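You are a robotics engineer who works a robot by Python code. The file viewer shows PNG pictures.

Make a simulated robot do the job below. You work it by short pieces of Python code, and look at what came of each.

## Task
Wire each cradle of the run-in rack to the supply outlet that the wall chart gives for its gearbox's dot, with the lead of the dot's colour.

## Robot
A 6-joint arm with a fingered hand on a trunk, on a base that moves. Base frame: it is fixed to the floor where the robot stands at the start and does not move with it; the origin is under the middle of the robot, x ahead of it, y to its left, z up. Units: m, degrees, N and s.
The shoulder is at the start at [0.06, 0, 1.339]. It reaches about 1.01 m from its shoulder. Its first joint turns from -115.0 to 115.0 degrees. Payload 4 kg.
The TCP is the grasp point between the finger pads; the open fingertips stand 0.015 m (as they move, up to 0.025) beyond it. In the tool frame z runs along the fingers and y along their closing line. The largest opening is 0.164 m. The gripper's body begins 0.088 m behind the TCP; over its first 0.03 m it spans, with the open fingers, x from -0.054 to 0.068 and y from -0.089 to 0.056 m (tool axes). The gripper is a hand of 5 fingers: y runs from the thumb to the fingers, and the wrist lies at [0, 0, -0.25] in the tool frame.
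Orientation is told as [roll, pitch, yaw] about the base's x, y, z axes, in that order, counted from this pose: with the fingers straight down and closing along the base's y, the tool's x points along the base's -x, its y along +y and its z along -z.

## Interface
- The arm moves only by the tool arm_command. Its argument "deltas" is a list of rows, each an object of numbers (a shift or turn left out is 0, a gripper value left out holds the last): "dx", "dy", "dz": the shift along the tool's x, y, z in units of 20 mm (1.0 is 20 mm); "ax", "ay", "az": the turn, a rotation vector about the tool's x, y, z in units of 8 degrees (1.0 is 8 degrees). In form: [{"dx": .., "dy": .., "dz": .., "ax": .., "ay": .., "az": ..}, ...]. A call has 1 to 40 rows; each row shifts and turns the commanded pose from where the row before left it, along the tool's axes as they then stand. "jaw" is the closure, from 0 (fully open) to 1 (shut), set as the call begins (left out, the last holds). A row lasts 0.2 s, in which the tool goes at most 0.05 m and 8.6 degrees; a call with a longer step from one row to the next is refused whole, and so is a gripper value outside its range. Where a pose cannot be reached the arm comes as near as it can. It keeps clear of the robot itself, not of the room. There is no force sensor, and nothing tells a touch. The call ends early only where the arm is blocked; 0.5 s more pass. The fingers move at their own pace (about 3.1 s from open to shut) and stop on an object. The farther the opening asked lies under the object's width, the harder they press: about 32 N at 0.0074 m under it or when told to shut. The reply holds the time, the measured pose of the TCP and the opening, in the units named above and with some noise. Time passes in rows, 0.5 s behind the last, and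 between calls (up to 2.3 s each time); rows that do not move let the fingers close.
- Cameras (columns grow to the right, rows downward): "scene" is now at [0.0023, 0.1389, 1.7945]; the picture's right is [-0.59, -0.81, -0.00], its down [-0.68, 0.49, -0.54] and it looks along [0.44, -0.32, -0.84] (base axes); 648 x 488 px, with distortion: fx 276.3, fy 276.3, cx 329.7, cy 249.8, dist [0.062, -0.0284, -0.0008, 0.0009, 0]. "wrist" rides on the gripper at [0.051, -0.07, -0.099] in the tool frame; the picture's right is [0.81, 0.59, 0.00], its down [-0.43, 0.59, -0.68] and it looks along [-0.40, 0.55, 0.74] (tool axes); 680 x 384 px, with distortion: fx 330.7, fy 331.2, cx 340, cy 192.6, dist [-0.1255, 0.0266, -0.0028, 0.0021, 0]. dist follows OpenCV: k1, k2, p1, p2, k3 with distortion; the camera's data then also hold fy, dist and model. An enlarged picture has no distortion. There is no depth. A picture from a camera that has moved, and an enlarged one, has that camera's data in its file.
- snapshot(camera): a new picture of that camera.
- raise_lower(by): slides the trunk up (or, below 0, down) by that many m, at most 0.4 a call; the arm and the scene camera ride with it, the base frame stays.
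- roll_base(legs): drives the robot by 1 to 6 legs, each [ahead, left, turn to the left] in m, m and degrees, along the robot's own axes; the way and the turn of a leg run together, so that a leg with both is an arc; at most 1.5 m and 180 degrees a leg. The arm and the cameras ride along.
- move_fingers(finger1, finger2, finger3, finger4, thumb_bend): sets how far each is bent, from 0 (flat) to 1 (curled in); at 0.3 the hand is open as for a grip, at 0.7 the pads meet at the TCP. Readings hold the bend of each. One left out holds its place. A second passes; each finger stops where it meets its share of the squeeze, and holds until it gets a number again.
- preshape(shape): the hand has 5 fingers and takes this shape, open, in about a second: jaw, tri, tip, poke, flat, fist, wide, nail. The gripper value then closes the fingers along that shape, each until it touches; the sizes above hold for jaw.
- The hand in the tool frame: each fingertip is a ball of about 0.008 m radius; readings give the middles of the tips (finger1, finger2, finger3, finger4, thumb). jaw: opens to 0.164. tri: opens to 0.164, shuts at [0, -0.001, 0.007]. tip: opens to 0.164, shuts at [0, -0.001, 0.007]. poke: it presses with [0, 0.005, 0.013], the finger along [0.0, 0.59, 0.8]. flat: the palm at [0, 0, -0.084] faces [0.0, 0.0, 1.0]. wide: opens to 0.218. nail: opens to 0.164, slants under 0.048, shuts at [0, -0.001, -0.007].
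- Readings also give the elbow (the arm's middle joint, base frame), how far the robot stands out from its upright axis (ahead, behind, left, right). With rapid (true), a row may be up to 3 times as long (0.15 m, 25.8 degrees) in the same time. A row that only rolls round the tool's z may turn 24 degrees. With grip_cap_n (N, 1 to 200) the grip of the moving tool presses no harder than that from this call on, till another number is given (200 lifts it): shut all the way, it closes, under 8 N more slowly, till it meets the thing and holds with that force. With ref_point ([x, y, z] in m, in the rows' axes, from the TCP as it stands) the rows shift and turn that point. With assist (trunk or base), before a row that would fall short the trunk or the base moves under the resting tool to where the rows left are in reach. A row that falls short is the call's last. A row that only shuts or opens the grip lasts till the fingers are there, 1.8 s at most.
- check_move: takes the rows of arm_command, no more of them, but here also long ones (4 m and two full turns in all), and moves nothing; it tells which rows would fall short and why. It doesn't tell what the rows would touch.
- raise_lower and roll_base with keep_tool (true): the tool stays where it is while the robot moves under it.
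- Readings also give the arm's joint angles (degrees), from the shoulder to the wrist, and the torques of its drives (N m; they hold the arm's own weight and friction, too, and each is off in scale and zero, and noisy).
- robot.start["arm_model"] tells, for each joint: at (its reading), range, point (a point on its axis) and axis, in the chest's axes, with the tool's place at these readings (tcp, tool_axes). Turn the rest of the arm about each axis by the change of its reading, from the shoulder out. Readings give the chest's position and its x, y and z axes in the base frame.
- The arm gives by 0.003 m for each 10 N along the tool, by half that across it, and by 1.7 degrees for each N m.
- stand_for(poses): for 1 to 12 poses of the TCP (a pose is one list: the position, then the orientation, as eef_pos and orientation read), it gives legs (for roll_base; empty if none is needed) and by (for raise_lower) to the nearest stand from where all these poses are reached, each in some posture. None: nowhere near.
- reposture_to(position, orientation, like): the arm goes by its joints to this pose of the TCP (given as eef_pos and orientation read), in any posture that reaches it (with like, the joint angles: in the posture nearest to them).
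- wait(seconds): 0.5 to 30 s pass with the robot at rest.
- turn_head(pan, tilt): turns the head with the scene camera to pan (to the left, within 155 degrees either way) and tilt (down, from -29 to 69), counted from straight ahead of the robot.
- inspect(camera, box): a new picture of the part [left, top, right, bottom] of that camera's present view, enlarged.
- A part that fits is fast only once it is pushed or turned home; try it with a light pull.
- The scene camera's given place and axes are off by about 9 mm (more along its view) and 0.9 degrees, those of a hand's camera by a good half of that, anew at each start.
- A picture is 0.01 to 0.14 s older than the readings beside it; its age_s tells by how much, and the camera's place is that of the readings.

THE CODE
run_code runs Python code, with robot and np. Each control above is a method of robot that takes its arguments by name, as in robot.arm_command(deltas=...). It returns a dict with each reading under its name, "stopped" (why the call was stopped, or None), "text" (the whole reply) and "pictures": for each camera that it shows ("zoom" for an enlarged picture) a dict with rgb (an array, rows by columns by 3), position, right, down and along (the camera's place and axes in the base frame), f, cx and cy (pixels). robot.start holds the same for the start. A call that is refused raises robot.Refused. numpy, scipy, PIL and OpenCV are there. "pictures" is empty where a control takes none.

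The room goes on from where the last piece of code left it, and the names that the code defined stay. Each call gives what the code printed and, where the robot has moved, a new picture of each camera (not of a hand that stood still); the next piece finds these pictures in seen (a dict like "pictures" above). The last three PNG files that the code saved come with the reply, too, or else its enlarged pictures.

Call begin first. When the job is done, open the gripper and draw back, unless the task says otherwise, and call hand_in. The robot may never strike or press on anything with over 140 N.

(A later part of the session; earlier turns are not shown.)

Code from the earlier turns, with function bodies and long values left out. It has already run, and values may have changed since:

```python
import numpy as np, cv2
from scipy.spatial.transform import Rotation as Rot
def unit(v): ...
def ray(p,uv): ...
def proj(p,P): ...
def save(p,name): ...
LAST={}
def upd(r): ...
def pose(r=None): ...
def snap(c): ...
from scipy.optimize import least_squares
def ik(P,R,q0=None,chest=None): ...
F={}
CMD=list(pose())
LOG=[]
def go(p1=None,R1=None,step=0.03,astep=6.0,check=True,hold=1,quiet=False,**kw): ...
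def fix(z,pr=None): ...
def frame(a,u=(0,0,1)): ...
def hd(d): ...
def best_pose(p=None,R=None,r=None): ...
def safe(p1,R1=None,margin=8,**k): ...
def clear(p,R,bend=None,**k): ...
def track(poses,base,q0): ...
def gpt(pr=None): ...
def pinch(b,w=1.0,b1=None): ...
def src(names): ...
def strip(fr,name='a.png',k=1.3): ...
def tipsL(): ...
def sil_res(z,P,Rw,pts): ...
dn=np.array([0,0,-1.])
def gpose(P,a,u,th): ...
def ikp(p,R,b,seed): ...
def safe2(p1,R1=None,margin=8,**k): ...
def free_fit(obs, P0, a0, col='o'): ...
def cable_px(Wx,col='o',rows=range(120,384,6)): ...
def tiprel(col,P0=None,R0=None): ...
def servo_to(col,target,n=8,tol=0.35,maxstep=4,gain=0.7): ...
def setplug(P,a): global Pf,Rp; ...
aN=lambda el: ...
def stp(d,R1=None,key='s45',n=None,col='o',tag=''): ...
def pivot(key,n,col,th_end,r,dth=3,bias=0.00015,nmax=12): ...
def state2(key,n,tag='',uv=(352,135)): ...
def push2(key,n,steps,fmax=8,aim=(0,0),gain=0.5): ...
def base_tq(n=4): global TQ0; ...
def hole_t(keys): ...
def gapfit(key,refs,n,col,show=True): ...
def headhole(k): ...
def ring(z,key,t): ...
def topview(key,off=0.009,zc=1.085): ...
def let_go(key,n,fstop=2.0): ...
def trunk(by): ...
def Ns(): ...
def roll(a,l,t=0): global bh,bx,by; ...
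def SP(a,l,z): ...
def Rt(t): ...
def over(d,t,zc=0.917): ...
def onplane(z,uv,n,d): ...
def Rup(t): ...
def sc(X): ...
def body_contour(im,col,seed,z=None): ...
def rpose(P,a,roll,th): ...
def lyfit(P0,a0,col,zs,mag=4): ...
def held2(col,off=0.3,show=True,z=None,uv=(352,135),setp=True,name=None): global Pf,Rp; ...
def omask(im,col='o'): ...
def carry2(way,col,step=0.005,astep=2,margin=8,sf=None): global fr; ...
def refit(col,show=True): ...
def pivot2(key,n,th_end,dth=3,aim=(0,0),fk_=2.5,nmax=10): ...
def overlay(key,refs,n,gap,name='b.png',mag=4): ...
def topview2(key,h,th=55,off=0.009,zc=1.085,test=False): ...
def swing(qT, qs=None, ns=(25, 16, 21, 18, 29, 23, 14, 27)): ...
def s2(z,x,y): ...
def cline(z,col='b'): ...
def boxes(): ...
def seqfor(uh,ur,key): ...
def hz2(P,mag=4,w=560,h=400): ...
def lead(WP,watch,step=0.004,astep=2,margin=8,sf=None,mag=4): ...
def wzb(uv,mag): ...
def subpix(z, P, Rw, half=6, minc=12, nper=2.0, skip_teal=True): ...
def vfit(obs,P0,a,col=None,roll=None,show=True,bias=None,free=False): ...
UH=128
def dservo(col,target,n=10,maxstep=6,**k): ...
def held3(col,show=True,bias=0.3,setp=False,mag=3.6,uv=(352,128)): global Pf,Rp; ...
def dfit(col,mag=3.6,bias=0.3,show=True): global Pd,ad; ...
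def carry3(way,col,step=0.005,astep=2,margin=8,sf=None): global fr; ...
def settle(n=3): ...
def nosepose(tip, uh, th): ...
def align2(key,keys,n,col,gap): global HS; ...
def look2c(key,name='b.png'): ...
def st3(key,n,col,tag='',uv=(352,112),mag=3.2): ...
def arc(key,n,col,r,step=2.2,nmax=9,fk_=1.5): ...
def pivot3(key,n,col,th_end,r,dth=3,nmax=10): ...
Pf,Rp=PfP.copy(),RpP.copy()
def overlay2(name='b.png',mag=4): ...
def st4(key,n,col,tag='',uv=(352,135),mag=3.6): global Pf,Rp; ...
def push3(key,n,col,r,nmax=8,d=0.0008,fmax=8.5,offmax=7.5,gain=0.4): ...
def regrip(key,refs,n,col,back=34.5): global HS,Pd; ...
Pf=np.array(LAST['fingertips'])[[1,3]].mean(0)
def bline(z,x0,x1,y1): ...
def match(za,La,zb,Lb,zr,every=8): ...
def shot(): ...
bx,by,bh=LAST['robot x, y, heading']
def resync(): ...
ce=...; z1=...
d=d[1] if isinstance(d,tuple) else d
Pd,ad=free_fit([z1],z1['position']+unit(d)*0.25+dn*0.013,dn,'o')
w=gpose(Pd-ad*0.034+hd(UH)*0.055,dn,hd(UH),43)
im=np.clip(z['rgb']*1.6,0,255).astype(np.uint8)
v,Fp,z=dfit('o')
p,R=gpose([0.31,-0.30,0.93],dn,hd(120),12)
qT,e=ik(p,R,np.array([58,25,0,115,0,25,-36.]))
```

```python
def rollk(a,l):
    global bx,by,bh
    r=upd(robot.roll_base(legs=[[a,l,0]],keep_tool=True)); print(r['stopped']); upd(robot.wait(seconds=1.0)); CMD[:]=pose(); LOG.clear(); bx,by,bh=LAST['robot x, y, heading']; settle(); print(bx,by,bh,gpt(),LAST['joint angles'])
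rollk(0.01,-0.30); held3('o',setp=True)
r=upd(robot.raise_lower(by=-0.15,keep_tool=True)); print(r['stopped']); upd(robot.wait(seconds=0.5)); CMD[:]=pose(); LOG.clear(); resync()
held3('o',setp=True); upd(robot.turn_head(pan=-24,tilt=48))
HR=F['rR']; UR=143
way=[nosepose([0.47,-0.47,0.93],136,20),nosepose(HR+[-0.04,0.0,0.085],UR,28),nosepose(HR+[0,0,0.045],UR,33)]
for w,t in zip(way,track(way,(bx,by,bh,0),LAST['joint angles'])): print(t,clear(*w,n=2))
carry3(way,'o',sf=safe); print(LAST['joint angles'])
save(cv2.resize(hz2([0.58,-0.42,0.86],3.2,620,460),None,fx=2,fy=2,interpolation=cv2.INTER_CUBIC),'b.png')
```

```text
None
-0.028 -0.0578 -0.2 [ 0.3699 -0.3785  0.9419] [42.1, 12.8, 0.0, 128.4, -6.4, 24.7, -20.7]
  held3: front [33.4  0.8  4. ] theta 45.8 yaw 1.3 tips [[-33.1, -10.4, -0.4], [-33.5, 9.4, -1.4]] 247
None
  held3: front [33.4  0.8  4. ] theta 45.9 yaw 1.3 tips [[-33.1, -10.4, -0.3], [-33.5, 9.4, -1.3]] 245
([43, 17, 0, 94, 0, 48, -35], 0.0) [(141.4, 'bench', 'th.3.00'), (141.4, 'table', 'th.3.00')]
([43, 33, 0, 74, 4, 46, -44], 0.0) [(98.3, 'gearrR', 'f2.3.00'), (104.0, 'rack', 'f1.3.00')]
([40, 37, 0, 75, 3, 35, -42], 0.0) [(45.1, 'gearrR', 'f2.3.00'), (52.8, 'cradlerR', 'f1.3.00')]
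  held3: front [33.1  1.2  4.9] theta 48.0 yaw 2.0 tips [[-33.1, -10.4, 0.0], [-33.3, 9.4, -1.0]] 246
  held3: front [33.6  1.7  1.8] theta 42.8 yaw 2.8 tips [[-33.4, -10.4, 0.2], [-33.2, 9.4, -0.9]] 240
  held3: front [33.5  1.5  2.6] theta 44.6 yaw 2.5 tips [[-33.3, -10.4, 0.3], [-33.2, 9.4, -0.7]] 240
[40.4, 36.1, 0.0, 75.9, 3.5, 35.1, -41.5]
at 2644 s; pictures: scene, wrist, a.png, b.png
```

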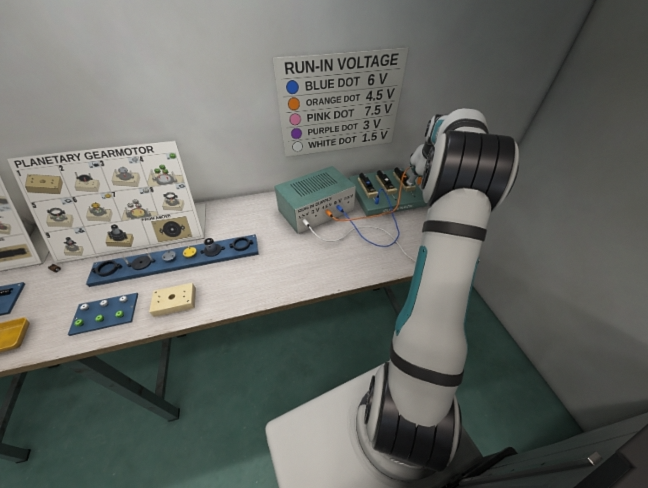

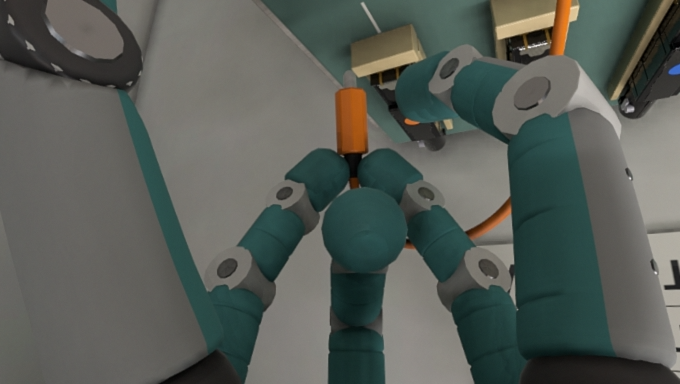

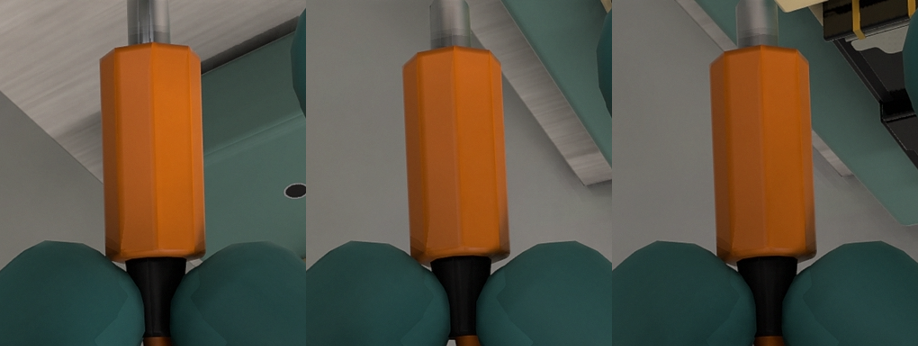

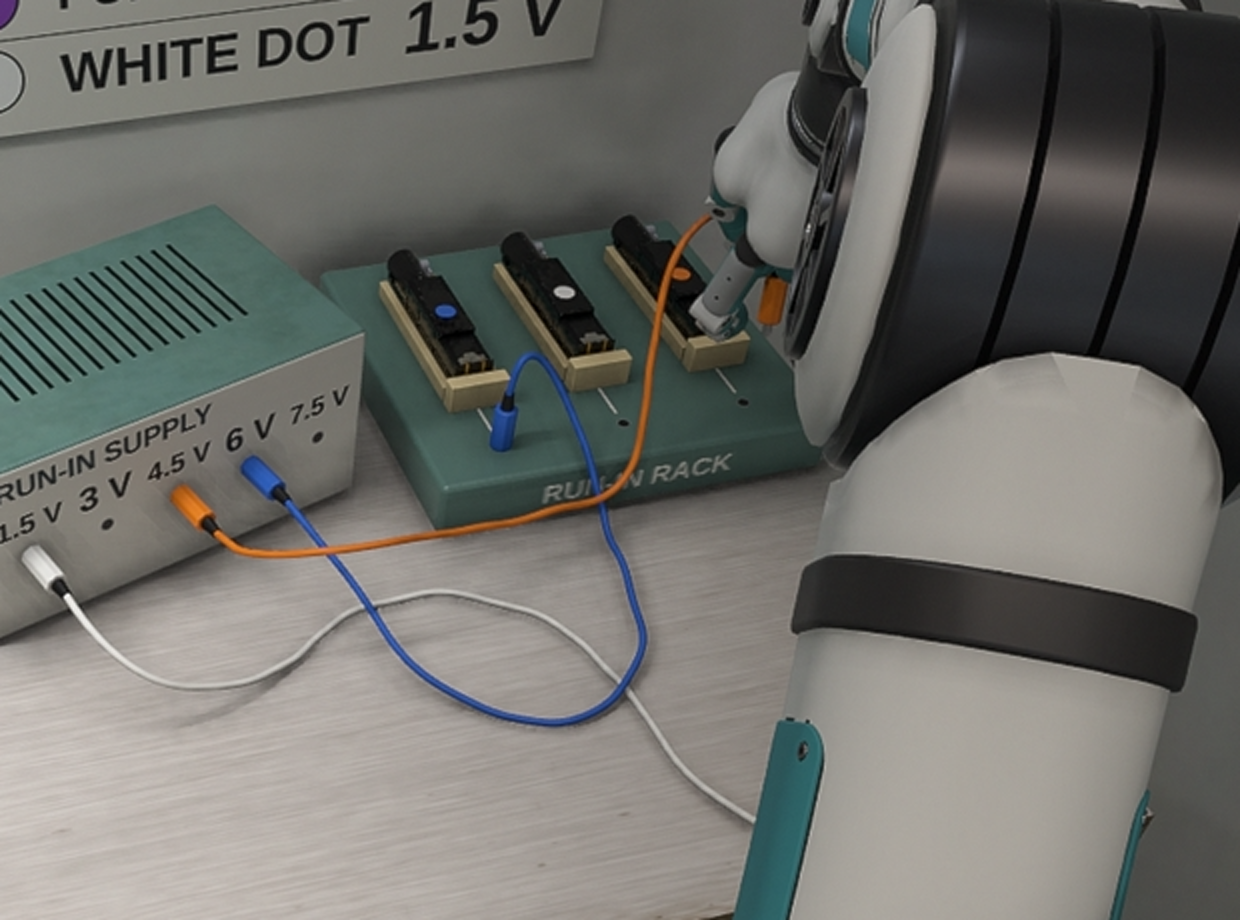

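```python
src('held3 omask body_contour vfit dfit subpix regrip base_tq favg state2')
S=snap('scene'); W=snap('wrist')
save(S['rgb'],'a.png'); save(W['rgb'],'b.png')
```

```text
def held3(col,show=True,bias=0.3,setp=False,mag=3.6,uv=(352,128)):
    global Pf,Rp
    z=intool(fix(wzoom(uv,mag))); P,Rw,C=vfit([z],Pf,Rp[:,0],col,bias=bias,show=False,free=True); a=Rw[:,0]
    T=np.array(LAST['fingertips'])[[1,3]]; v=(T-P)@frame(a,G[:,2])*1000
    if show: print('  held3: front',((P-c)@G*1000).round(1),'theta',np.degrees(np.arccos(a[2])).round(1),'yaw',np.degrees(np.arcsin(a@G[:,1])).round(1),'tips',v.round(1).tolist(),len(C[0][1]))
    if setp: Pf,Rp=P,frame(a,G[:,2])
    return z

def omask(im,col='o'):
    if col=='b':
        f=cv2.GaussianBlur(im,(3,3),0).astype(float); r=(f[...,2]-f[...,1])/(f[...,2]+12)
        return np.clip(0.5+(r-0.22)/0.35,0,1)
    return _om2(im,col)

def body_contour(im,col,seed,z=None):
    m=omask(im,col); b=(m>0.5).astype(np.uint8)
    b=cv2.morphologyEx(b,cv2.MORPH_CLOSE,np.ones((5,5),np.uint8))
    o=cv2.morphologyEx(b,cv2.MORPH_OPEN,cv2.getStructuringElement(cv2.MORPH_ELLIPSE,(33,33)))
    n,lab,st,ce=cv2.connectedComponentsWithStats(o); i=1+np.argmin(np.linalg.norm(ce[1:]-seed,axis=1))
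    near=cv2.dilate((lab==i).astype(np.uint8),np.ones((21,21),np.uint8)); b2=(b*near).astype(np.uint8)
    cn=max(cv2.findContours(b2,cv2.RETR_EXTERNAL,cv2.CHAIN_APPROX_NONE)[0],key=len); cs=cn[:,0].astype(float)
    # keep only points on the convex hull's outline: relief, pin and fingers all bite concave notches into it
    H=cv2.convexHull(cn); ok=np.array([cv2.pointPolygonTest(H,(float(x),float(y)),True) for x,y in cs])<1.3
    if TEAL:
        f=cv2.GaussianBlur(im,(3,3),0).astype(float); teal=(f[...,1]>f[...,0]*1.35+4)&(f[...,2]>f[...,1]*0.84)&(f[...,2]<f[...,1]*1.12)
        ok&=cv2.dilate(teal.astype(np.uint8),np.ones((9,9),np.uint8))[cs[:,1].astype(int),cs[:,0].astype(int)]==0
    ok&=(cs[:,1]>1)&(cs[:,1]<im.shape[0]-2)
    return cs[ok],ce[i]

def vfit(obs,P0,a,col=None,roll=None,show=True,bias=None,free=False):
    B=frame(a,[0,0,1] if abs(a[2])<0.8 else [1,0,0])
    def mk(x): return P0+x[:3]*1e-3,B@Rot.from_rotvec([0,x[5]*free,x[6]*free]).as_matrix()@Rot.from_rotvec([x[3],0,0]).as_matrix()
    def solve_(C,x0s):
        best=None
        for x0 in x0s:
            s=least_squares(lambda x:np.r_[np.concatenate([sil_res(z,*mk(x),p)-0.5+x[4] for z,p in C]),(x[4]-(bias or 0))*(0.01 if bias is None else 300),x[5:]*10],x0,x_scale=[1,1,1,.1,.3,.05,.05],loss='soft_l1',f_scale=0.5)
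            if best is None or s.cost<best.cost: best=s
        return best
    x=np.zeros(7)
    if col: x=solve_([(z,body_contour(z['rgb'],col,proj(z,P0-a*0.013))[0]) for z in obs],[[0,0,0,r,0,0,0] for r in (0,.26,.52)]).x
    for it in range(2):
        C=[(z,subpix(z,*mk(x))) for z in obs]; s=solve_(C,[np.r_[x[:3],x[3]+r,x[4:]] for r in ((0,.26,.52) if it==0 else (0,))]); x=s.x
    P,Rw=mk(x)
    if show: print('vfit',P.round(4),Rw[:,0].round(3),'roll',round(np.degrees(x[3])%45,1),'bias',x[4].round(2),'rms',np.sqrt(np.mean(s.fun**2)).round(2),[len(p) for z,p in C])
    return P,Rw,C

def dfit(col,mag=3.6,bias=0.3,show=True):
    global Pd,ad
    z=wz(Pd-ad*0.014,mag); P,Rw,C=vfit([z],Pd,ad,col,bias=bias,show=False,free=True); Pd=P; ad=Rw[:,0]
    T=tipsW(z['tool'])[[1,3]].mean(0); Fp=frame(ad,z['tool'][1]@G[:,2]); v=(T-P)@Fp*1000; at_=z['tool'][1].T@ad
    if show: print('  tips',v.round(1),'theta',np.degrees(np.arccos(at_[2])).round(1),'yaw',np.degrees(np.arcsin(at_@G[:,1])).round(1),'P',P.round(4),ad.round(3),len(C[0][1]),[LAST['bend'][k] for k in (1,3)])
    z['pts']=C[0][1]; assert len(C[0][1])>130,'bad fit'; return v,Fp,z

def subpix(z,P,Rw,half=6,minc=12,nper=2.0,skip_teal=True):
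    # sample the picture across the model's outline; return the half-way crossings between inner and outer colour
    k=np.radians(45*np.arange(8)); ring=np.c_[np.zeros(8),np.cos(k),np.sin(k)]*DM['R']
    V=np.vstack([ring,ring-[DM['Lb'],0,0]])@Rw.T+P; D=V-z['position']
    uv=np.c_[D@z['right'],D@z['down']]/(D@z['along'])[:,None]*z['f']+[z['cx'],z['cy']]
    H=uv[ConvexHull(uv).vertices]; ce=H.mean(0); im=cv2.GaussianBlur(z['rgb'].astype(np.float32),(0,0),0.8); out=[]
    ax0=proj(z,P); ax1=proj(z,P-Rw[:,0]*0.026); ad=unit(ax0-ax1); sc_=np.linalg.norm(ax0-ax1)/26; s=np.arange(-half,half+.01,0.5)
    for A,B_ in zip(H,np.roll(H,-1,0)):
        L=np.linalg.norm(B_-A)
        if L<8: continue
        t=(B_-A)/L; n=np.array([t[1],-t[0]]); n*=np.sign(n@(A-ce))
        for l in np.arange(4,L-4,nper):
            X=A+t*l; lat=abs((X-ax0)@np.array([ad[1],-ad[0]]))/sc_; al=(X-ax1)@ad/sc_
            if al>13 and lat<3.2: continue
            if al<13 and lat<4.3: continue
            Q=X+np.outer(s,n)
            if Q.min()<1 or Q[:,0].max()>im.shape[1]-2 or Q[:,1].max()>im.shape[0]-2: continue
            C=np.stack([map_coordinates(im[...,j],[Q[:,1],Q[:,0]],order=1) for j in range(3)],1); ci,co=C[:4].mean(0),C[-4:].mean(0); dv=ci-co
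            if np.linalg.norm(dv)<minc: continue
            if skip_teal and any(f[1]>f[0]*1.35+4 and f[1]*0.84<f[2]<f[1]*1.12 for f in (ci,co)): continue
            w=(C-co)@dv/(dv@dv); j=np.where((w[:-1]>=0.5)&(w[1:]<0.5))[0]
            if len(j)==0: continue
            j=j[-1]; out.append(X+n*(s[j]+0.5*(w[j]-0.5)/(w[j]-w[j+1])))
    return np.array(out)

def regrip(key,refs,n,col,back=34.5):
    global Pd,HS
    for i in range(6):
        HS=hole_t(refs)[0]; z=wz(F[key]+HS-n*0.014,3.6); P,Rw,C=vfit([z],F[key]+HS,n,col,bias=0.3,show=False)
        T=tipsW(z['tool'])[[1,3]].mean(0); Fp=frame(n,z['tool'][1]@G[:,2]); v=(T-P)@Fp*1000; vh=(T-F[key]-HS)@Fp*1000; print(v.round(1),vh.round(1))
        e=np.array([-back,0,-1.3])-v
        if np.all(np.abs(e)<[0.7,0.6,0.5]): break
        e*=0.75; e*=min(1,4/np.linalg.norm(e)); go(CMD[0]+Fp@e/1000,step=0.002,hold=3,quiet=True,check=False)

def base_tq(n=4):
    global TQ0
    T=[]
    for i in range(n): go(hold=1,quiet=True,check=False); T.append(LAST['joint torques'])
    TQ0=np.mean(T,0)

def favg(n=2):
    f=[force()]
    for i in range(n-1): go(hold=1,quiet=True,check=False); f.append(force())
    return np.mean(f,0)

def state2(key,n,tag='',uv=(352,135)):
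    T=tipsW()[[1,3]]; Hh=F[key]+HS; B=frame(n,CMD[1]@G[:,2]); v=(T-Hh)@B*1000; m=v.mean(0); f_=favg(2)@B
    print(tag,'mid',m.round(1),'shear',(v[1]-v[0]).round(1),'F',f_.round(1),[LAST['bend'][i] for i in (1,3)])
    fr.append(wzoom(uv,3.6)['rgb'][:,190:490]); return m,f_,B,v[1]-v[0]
at 2644 s; pictures: a.png, b.png
```

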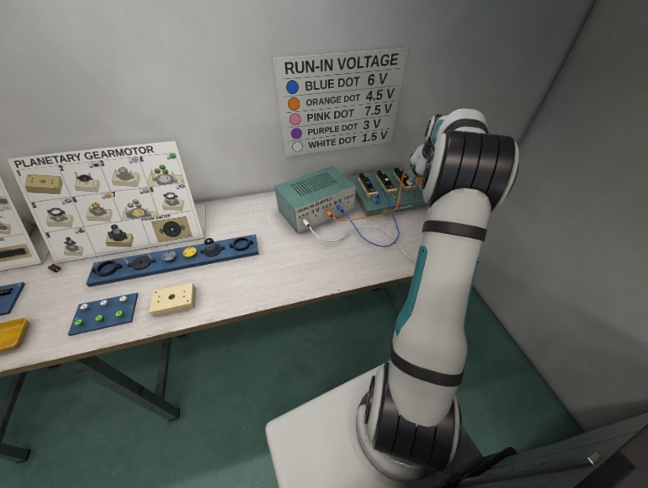

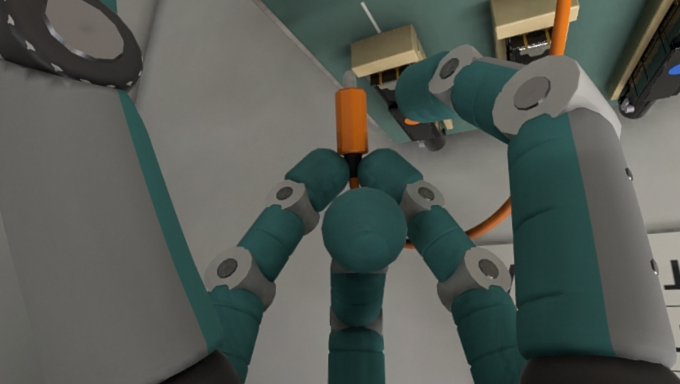

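```python
carry3([nosepose(HR+[0,0,0.028],UR,34),nosepose(HR+[0,0,0.014],UR,36)],'o',step=0.004,sf=safe); settle(2)
W=snap('wrist'); 
for k in ('rL','rM','rR'): print(k,proj(fix(W,best_pose()),F[k]).round(0))
save(W['rgb'],'a.png'); look2c('rR')
```

```text
held3: front [33.4  1.1  2.8] theta 44.9 yaw 1.8 tips [[-33.0, -10.4, 0.3], [-33.2, 9.4, -0.7]] 239
  held3: front [32.7  1.   4.3] theta 45.5 yaw 1.6 tips [[-32.5, -10.4, -0.9], [-32.8, 9.3, -1.9]] 237
rL [ 951. -149.]
rM [542.  -5.]
rR [353.  48.]
at 2648 s; pictures: scene, wrist, a.png, b.png
```

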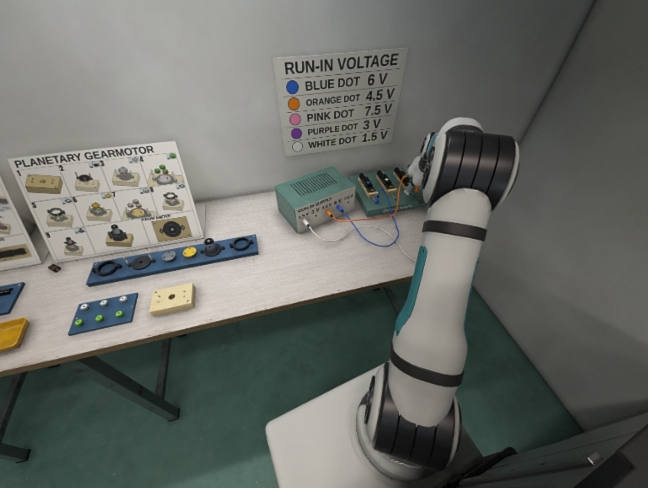

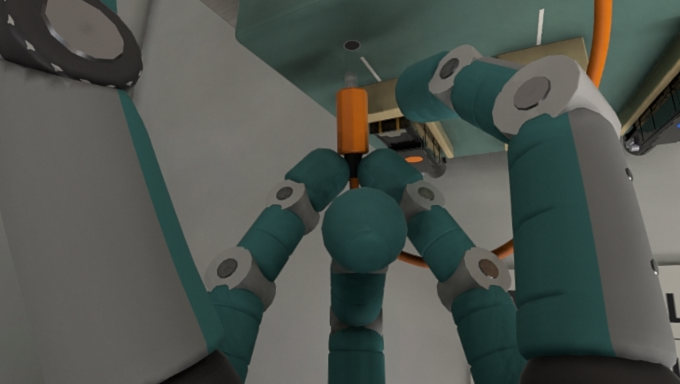

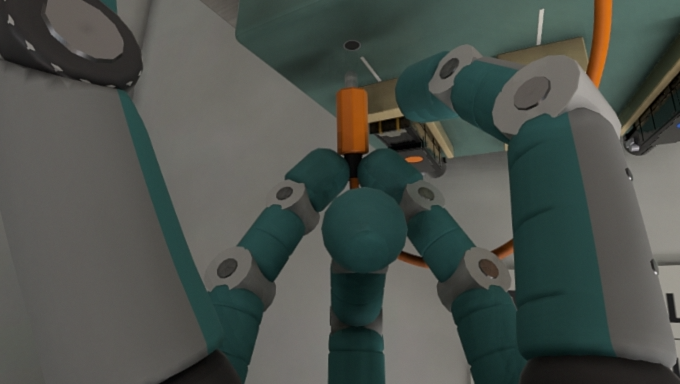

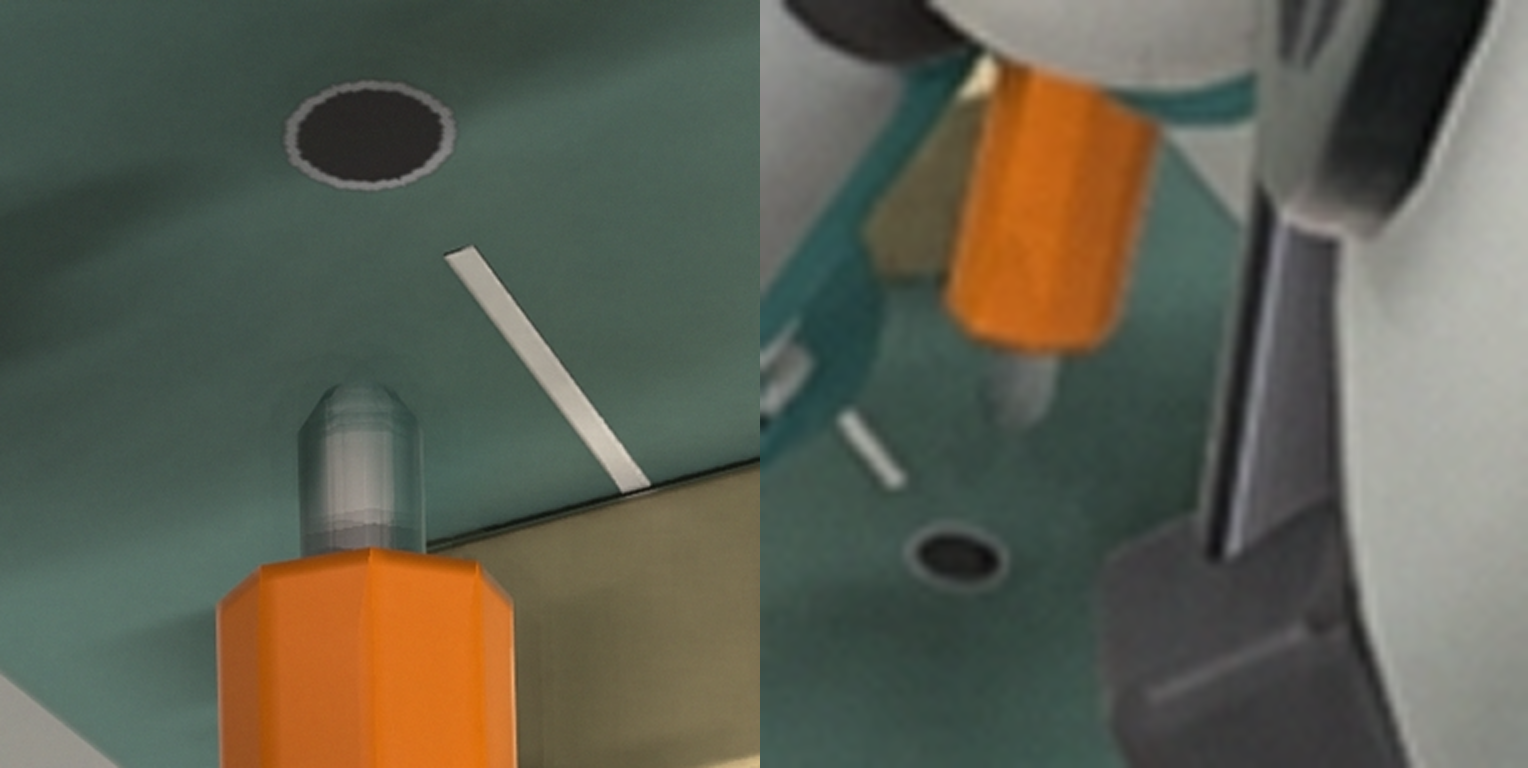

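```python
align2('rR',['rR'],dn,'o',0.007)
W=snap('wrist'); print({k:proj(fix(W,best_pose()),F[k]).round(0).tolist() for k in ('rM','rR')})
align2('rR',['rR'],dn,'o',0.004)
align2('rR',['rR'],dn,'o',None)
W=snap('wrist'); print({k:proj(fix(W,best_pose()),F[k]).round(0).tolist() for k in ('rM','rR')})
look2c('rR')
```

```text
held3: front [33.2  1.   3.3] theta 45.6 yaw 1.6 tips [[-33.0, -10.4, 0.2], [-33.2, 9.4, -0.8]] 239
n 1 shift [-0.82  0.11 -1.03] res [0. 0.] sd [1.34 0.92 1.17]
tilt 9.9 gap 13.78 lat [ 1.21 -0.32  0.  ]
{'rM': [545.0, 6.0], 'rR': [351.0, 59.0]}
  held3: front [32.9  1.   3.9] theta 45.1 yaw 1.7 tips [[-32.7, -10.4, -0.7], [-32.9, 9.4, -1.7]] 236
n 1 shift [-0.46  0.42 -0.91] res [-0.  0.] sd [1.36 0.95 1.12]
tilt 9.5 gap 7.6 lat [-0.11 -0.06  0.  ]
  held3: front [32.6  1.   4.2] theta 42.7 yaw 1.7 tips [[-32.3, -10.4, -2.4], [-32.5, 9.4, -3.4]] 236
n 1 shift [-0.29  1.   -1.25] res [-0.  0.] sd [1.38 0.96 1.09]
tilt 7.1 gap 4.52 lat [0.07 0.17 0.  ]
{'rM': [546.0, 16.0], 'rR': [350.0, 67.0]}
at 2651 s; pictures: scene, wrist, b.png
```

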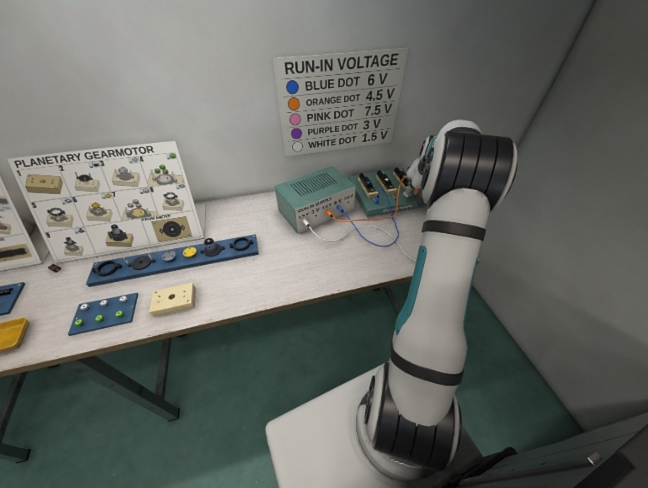

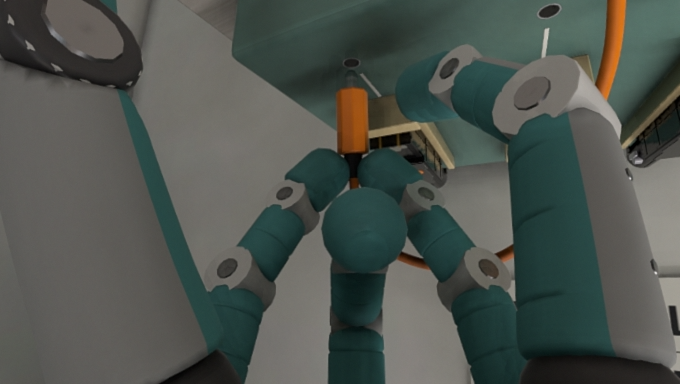

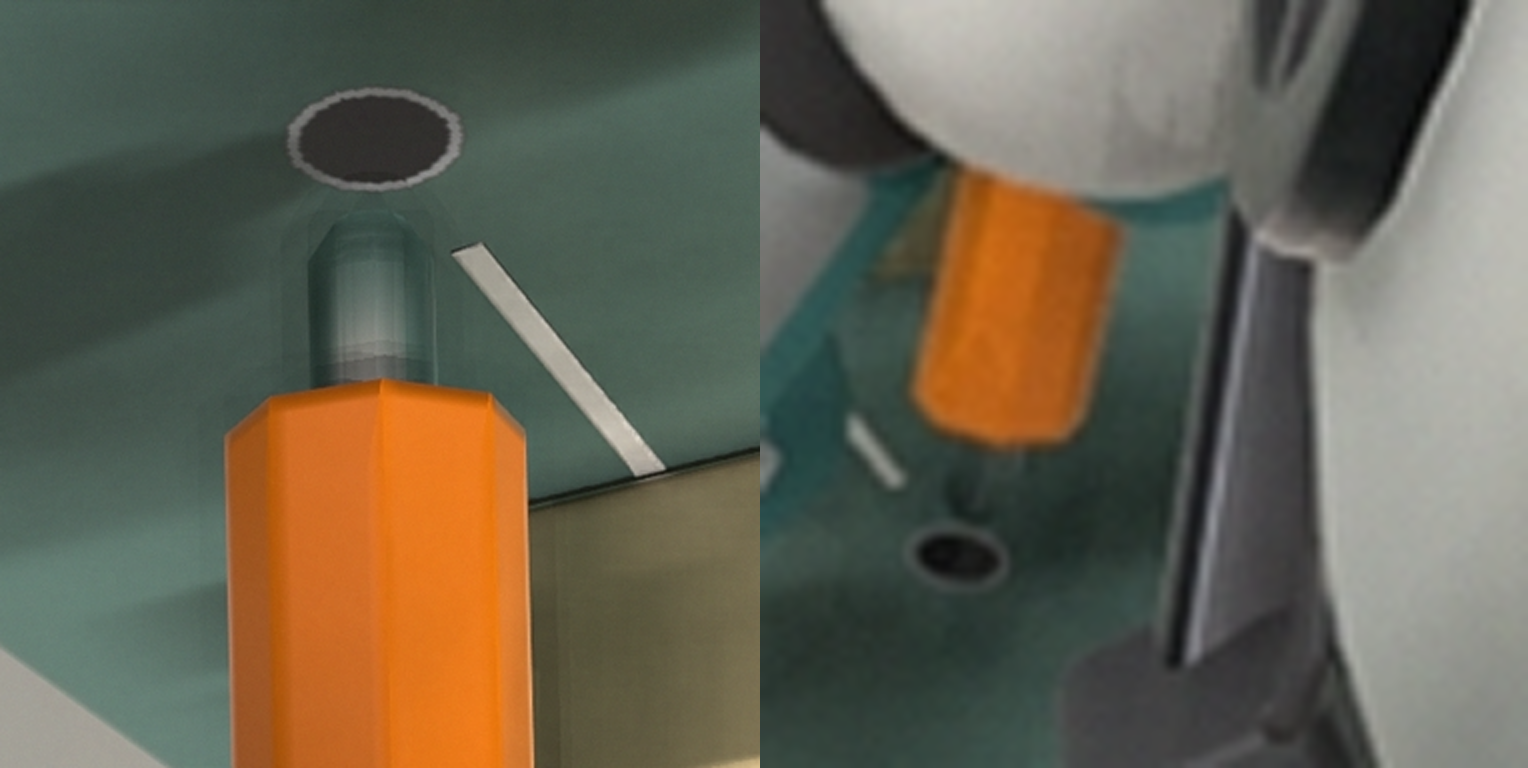

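```python
for i in range(4): held3('o')
for i in range(2): align2('rR',['rR','rM'],dn,'o',None)
z=held3('o'); P_,R_,C_=vfit([z],Pf,Rp[:,0],'o',bias=0.3,free=True)
im=np.clip(z['rgb']*1.4,0,255).astype(np.uint8); im=cv2.resize(im,None,fx=2,fy=2,interpolation=cv2.INTER_CUBIC)
for p in C_[0][1]: cv2.circle(im,(int(p[0]*2+1),int(p[1]*2+1)),1,(0,255,0),-1)
save(im,'a.png')
```

```text
held3: front [32.7  1.   3.9] theta 43.4 yaw 1.7 tips [[-32.5, -10.4, -1.7], [-32.7, 9.4, -2.7]] 235
  held3: front [32.7  1.   3.9] theta 43.4 yaw 1.7 tips [[-32.5, -10.4, -1.7], [-32.7, 9.4, -2.8]] 235
  held3: front [32.7  1.   3.9] theta 43.4 yaw 1.7 tips [[-32.5, -10.4, -1.7], [-32.7, 9.4, -2.8]] 236
  held3: front [32.7  1.   3.9] theta 43.5 yaw 1.7 tips [[-32.5, -10.4, -1.7], [-32.7, 9.4, -2.8]] 235
  held3: front [32.7  1.   3.9] theta 43.4 yaw 1.7 tips [[-32.5, -10.4, -1.7], [-32.7, 9.4, -2.7]] 235
n 2 shift [-0.45  1.12 -1.1 ] res [ 0.1  0.5 -0.1 -0.4] sd [0.1  0.04 0.08]
tilt 7.8 gap 4.2 lat [-0.2   0.37  0.  ]
  held3: front [32.8  1.   3.9] theta 43.5 yaw 1.7 tips [[-32.5, -10.4, -1.7], [-32.7, 9.4, -2.7]] 235
n 2 shift [-0.46  1.12 -1.1 ] res [ 0.1  0.5 -0.1 -0.4] sd [0.1  0.04 0.08]
tilt 7.9 gap 4.17 lat [-0.22  0.38  0.  ]
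  held3: front [32.8  1.   3.9] theta 43.5 yaw 1.7 tips [[-32.5, -10.3, -1.7], [-32.7, 9.4, -2.7]] 235
vfit [ 0.0111 -0.017   0.0302] [ 0.38  -0.574  0.725] roll 2.8 bias 0.3 rms 0.84 [235]
at 2651 s; pictures: a.png
```

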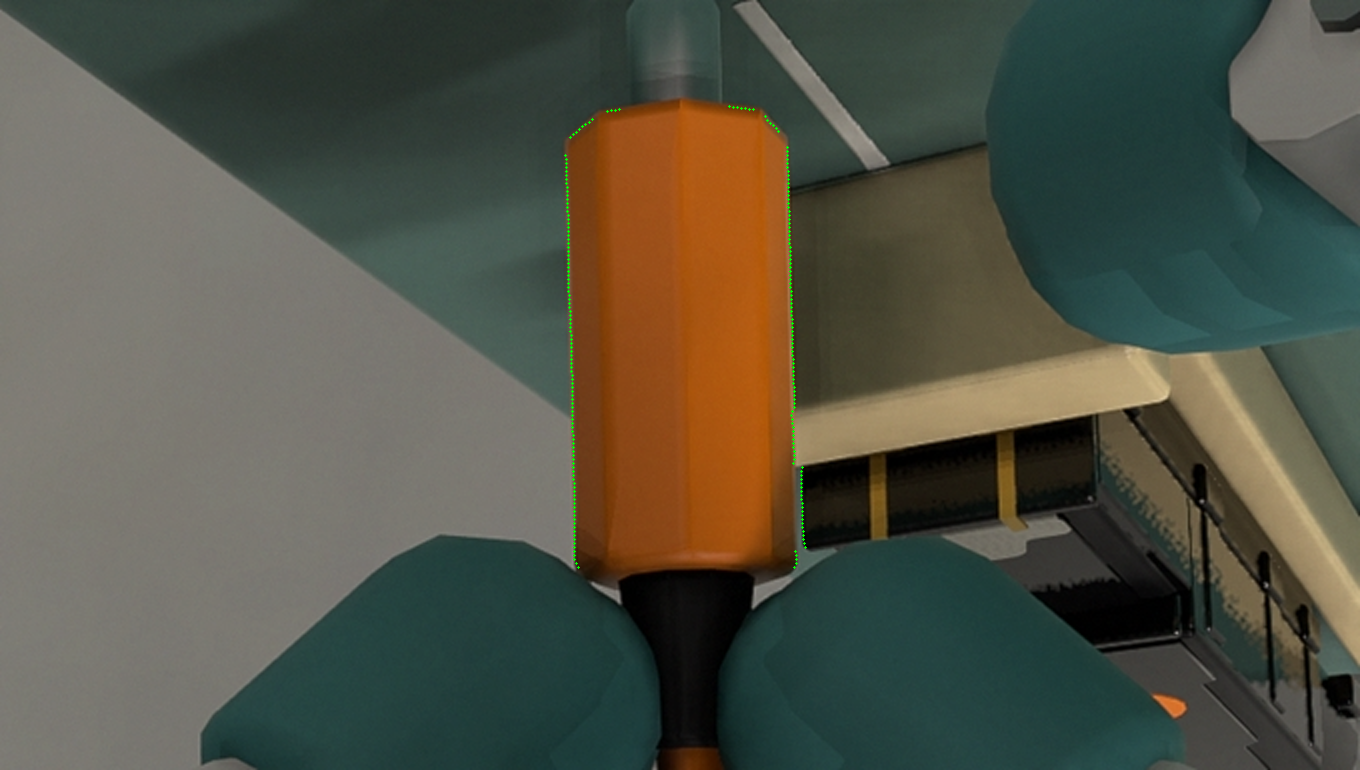

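```python
def vfit(obs,P0,a,col=None,roll=None,show=True,bias=None,free=False):
    B=frame(a,[0,0,1] if abs(a[2])<0.8 else [1,0,0])
    def mk(x): return P0+x[:3]*1e-3,B@Rot.from_rotvec([0,x[5]*free,x[6]*free]).as_matrix()@Rot.from_rotvec([x[3],0,0]).as_matrix()
    def solve_(C,x0s,loss='soft_l1',fs=0.5):
        best=None
        for x0 in x0s:
            s=least_squares(lambda x:np.r_[np.concatenate([sil_res(z,*mk(x),p)-0.5+x[4] for z,p in C]),(x[4]-(bias or 0))*(0.01 if bias is None else 300),x[5:]*10],x0,x_scale=[1,1,1,.1,.3,.05,.05],loss=loss,f_scale=fs)
            if best is None or s.cost<best.cost: best=s
        return best
    x=np.zeros(7)
    if col: x=solve_([(z,body_contour(z['rgb'],col,proj(z,P0-a*0.013))[0]) for z in obs],[[0,0,0,r,0,0,0] for r in (0,.26,.52)]).x
    for it in range(2):
        C=[(z,subpix(z,*mk(x))) for z in obs]; s=solve_(C,[np.r_[x[:3],x[3]+r,x[4:]] for r in ((0,.26,.52) if it==0 else (0,))]); x=s.x
    for th in (1.2,0.7):
        C=[(z,p[np.abs(sil_res(z,*mk(x),p)-0.5+x[4])<th]) for z,p in C]; s=solve_(C,[x]); x=s.x
    P,Rw=mk(x)
    if show: print('vfit',P.round(4),Rw[:,0].round(3),'roll',round(np.degrees(x[3])%45,1),'bias',x[4].round(2),'rms',np.sqrt(np.mean(s.fun**2)).round(2),[len(p) for z,p in C])
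    return P,Rw,C
for i in range(2): align2('rR',['rR','rM'],dn,'o',None)
z=held3('o'); P_,R_,C_=vfit([z],Pf,Rp[:,0],'o',bias=0.3,free=True)
```

```text
held3: front [32.   1.   5.4] theta 43.8 yaw 1.7 tips [[-31.9, -10.4, -3.0], [-32.2, 9.3, -4.0]] 191
n 2 shift [-0.45  1.12 -1.1 ] res [ 0.1  0.5 -0.1 -0.4] sd [0.1  0.04 0.08]
tilt 8.2 gap 4.98 lat [ 0.98 -0.52  0.  ]
  held3: front [32.7  1.   4.3] theta 44.9 yaw 1.7 tips [[-32.5, -10.4, -1.3], [-32.7, 9.4, -2.3]] 191
n 2 shift [-0.45  1.12 -1.1 ] res [ 0.1  0.5 -0.1 -0.4] sd [0.1  0.04 0.08]
tilt 9.3 gap 4.31 lat [0.24 0.01 0.  ]
  held3: front [32.8  1.   4.1] theta 45.3 yaw 1.7 tips [[-32.6, -10.4, -0.8], [-32.9, 9.4, -1.8]] 194
vfit [ 0.0112 -0.0171  0.0301] [ 0.394 -0.591  0.703] roll 2.9 bias 0.3 rms 0.22 [194]
at 2651 s; pictures: 5019_zoom.png, 5020_zoom.png, 5021_zoom.png
```

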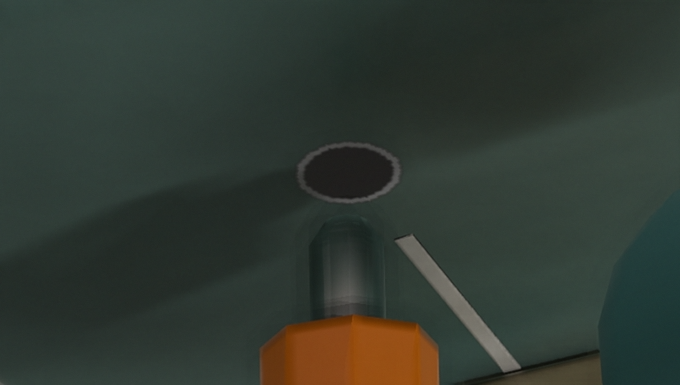

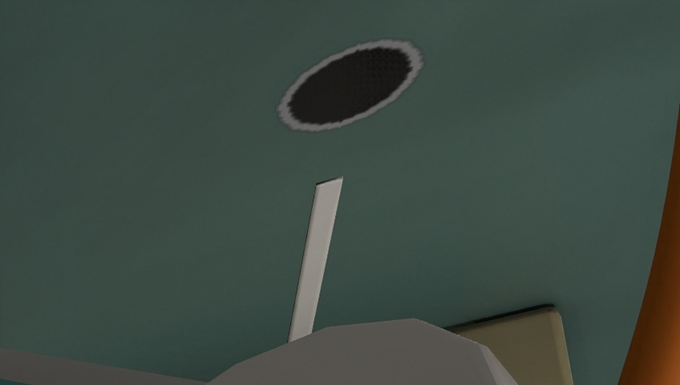

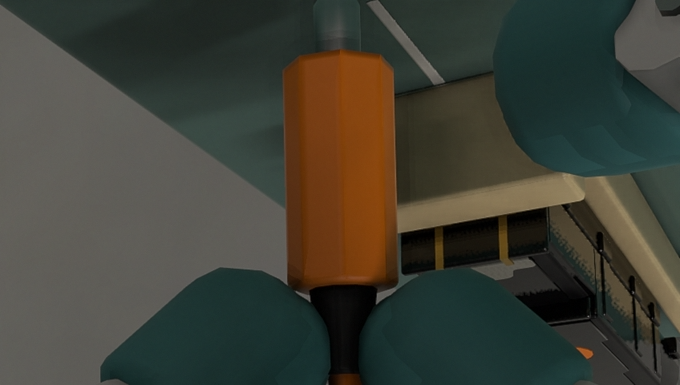

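```python
def vfit(obs,P0,a,col=None,roll=None,show=True,bias=None,free=False):
    B=frame(a,[0,0,1] if abs(a[2])<0.8 else [1,0,0])
    def mk(x): return P0+x[:3]*1e-3,B@Rot.from_rotvec([0,x[5]*free,x[6]*free]).as_matrix()@Rot.from_rotvec([x[3],0,0]).as_matrix()
    def solve_(C,x0s,loss='soft_l1',fs=0.5):
        best=None
        for x0 in x0s:
            s=least_squares(lambda x:np.r_[np.concatenate([sil_res(z,*mk(x),p)-0.5+x[4] for z,p in C]),(x[4]-(bias or 0))*(0.01 if bias is None else 300),x[5:]*10],x0,x_scale=[1,1,1,.1,.3,.05,.05],loss=loss,f_scale=fs)
            if best is None or s.cost<best.cost: best=s
        return best
    x=np.zeros(7); x[4]=bias or 0
    if col: x=solve_([(z,body_contour(z['rgb'],col,proj(z,P0-a*0.013))[0]) for z in obs],[[0,0,0,r,bias or 0,0,0] for r in (0,.26,.52)]).x
    for it in range(2):
        C=[(z,subpix(z,*mk(x))) for z in obs]; s=solve_(C,[np.r_[x[:3],x[3]+r,x[4:]] for r in ((0,.26,.52) if it==0 else (0,))]); x=s.x
    C0=C
    for th in (1.5,1.0,0.8,0.7):
        C=[(z,p[np.abs(sil_res(z,*mk(x),p)-0.5+x[4])<th]) for z,p in C0]; s=solve_(C,[x],'linear'); x=s.x
    P,Rw=mk(x)
    if show: print('vfit',P.round(4),Rw[:,0].round(3),'roll',round(np.degrees(x[3])%45,1),'bias',x[4].round(2),'rms',np.sqrt(np.mean(s.fun**2)).round(2),[len(p) for z,p in C])
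    return P,Rw,C
for i in range(3): held3('o',setp=True)
align2('rR',['rR','rM'],dn,'o',0.002)
align2('rR',['rR','rM'],dn,'o',None)
look2c('rR')
```

```text
held3: front [32.8  1.   4.2] theta 45.8 yaw 1.6 tips [[-32.7, -10.4, -0.6], [-32.9, 9.4, -1.6]] 200
  held3: front [32.8  1.   4.2] theta 45.9 yaw 1.6 tips [[-32.7, -10.4, -0.5], [-32.9, 9.4, -1.5]] 201
  held3: front [33.   1.   3.8] theta 45.7 yaw 1.6 tips [[-32.8, -10.4, -0.3], [-33.0, 9.4, -1.3]] 202
  held3: front [32.8  1.   4.1] theta 45.8 yaw 1.6 tips [[-32.7, -10.4, -0.6], [-32.9, 9.4, -1.6]] 200
n 2 shift [-0.45  1.12 -1.1 ] res [ 0.1  0.5 -0.1 -0.4] sd [0.1  0.04 0.08]
tilt 10.2 gap 4.14 lat [0.15 0.06 0.  ]
  held3: front [32.8  1.   4.1] theta 44.6 yaw 1.6 tips [[-32.6, -10.4, -1.2], [-32.8, 9.4, -2.2]] 218
n 1 shift [-0.78  0.82 -1.11] res [-0.  0.] sd [1.65 0.05 1.13]
tilt 9.0 gap 1.44 lat [-0.74 -0.    0.  ]
at 2653 s; pictures: scene, wrist, b.png
```

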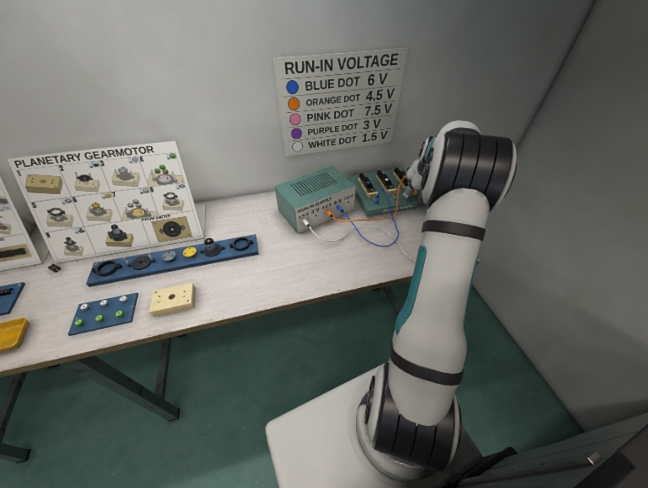

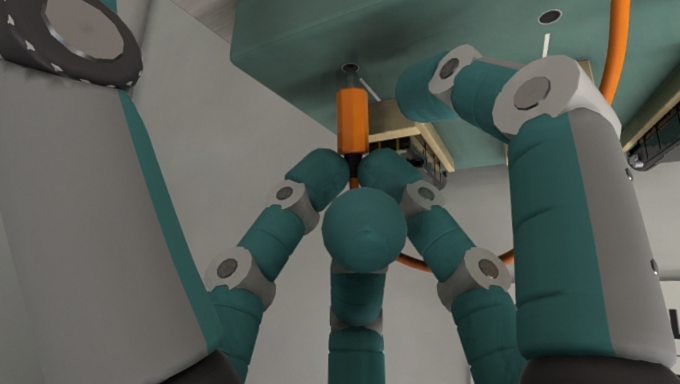

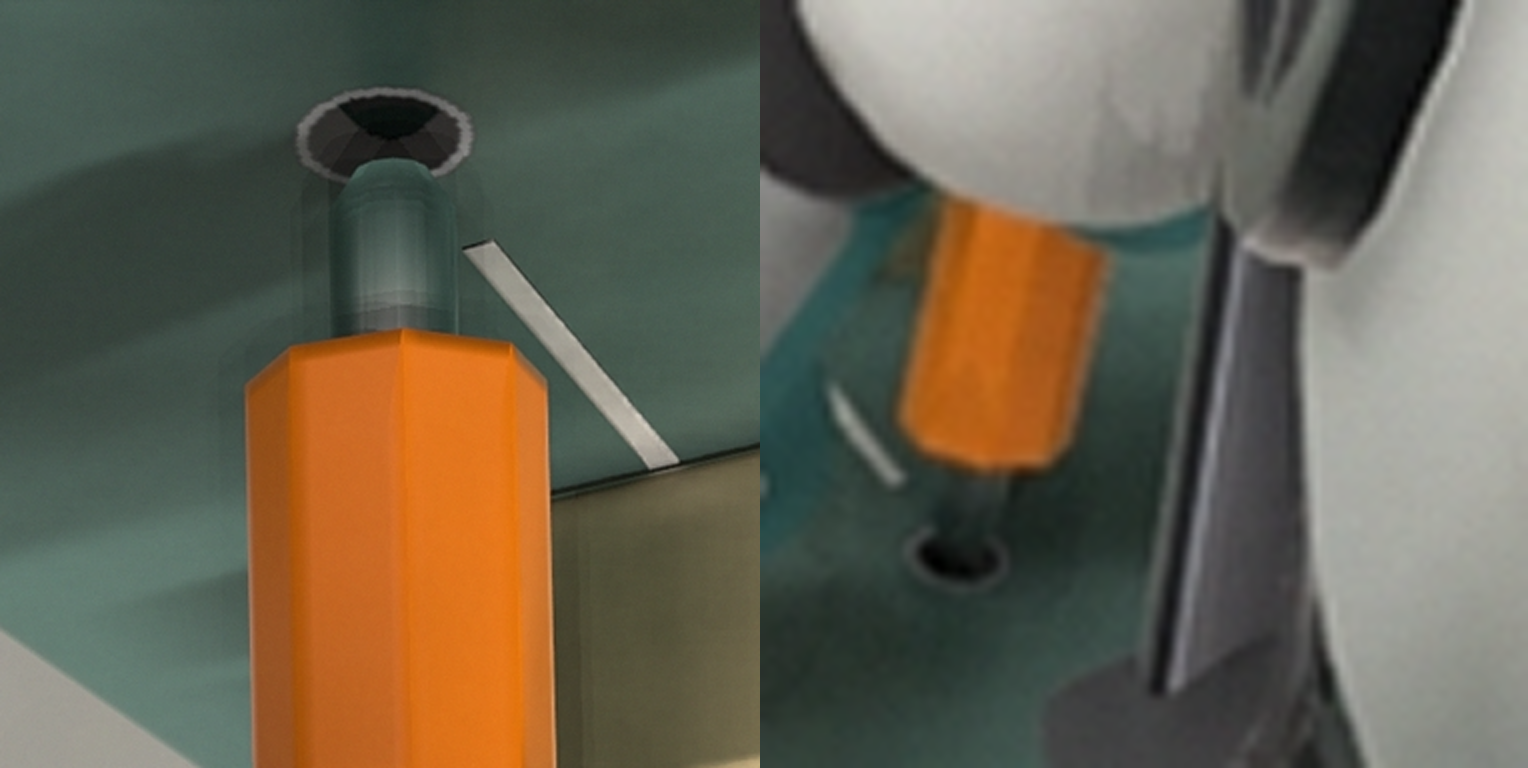

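```python
HS=np.array([-0.00045,0.00112,-0.0011]); HS=hole_t(['rM'])[0]; print(HS*1000)
base_tq(3); fr=[]
r=st3('rR',dn,'o','start')
for i in range(6):
    B=r['B']; corr=np.clip(-r['ball'][1:]*0.5,-0.4,0.4)/1000 if r['f'][0]<0.8 else np.zeros(2)
    go(CMD[0]+dn*0.0011+B[:,1:]@corr,step=0.001,hold=2,quiet=True,check=False); r=st3('rR',dn,'o','down')
    if r['f'][0]>1.4: break
strip(fr,k=0.9); look2c('rR')
```

```text
[-0.5546  0.8213 -1.2623]
start ball [-4.  -0.3 -0.6] tilt(l,u) [1.5 8.8] theta 44.6 tips [-32.7  -0.5  -1.7] 19.8 mid [-42.6  -1.9  -8.2] F [-0.   0.   0.1]
down ball [-3.8 -0.1  0.4] tilt(l,u) [1.5 9.3] theta 45.1 tips [-32.5  -0.5  -2. ] 19.8 mid [-42.1  -1.6  -7.9] F [-0.3 -0.3  0.1]
down ball [-2.7  0.4 -0. ] tilt(l,u) [2.6 9.3] theta 45.1 tips [-32.6  -0.5  -1.3] 19.8 mid [-41.1  -1.8  -7.6] F [-0.3 -0.   0.9]
down ball [-1.1 -0.1  0.4] tilt(l,u) [2.4 9.4] theta 45.2 tips [-32.5   0.5  -1.3] 17.7 mid [-39.4  -1.2  -7.3] F [ 0.7 -0.   0.5]
down ball [-1.6 -0.1  0.2] tilt(l,u) [ 2.2 10. ] theta 45.8 tips [-32.5   0.3  -0.9] 17.1 mid [-39.9  -1.3  -7.5] F [ 1.5 -0.3  1.1]
at 2660 s; pictures: scene, wrist, a.png, b.png
```

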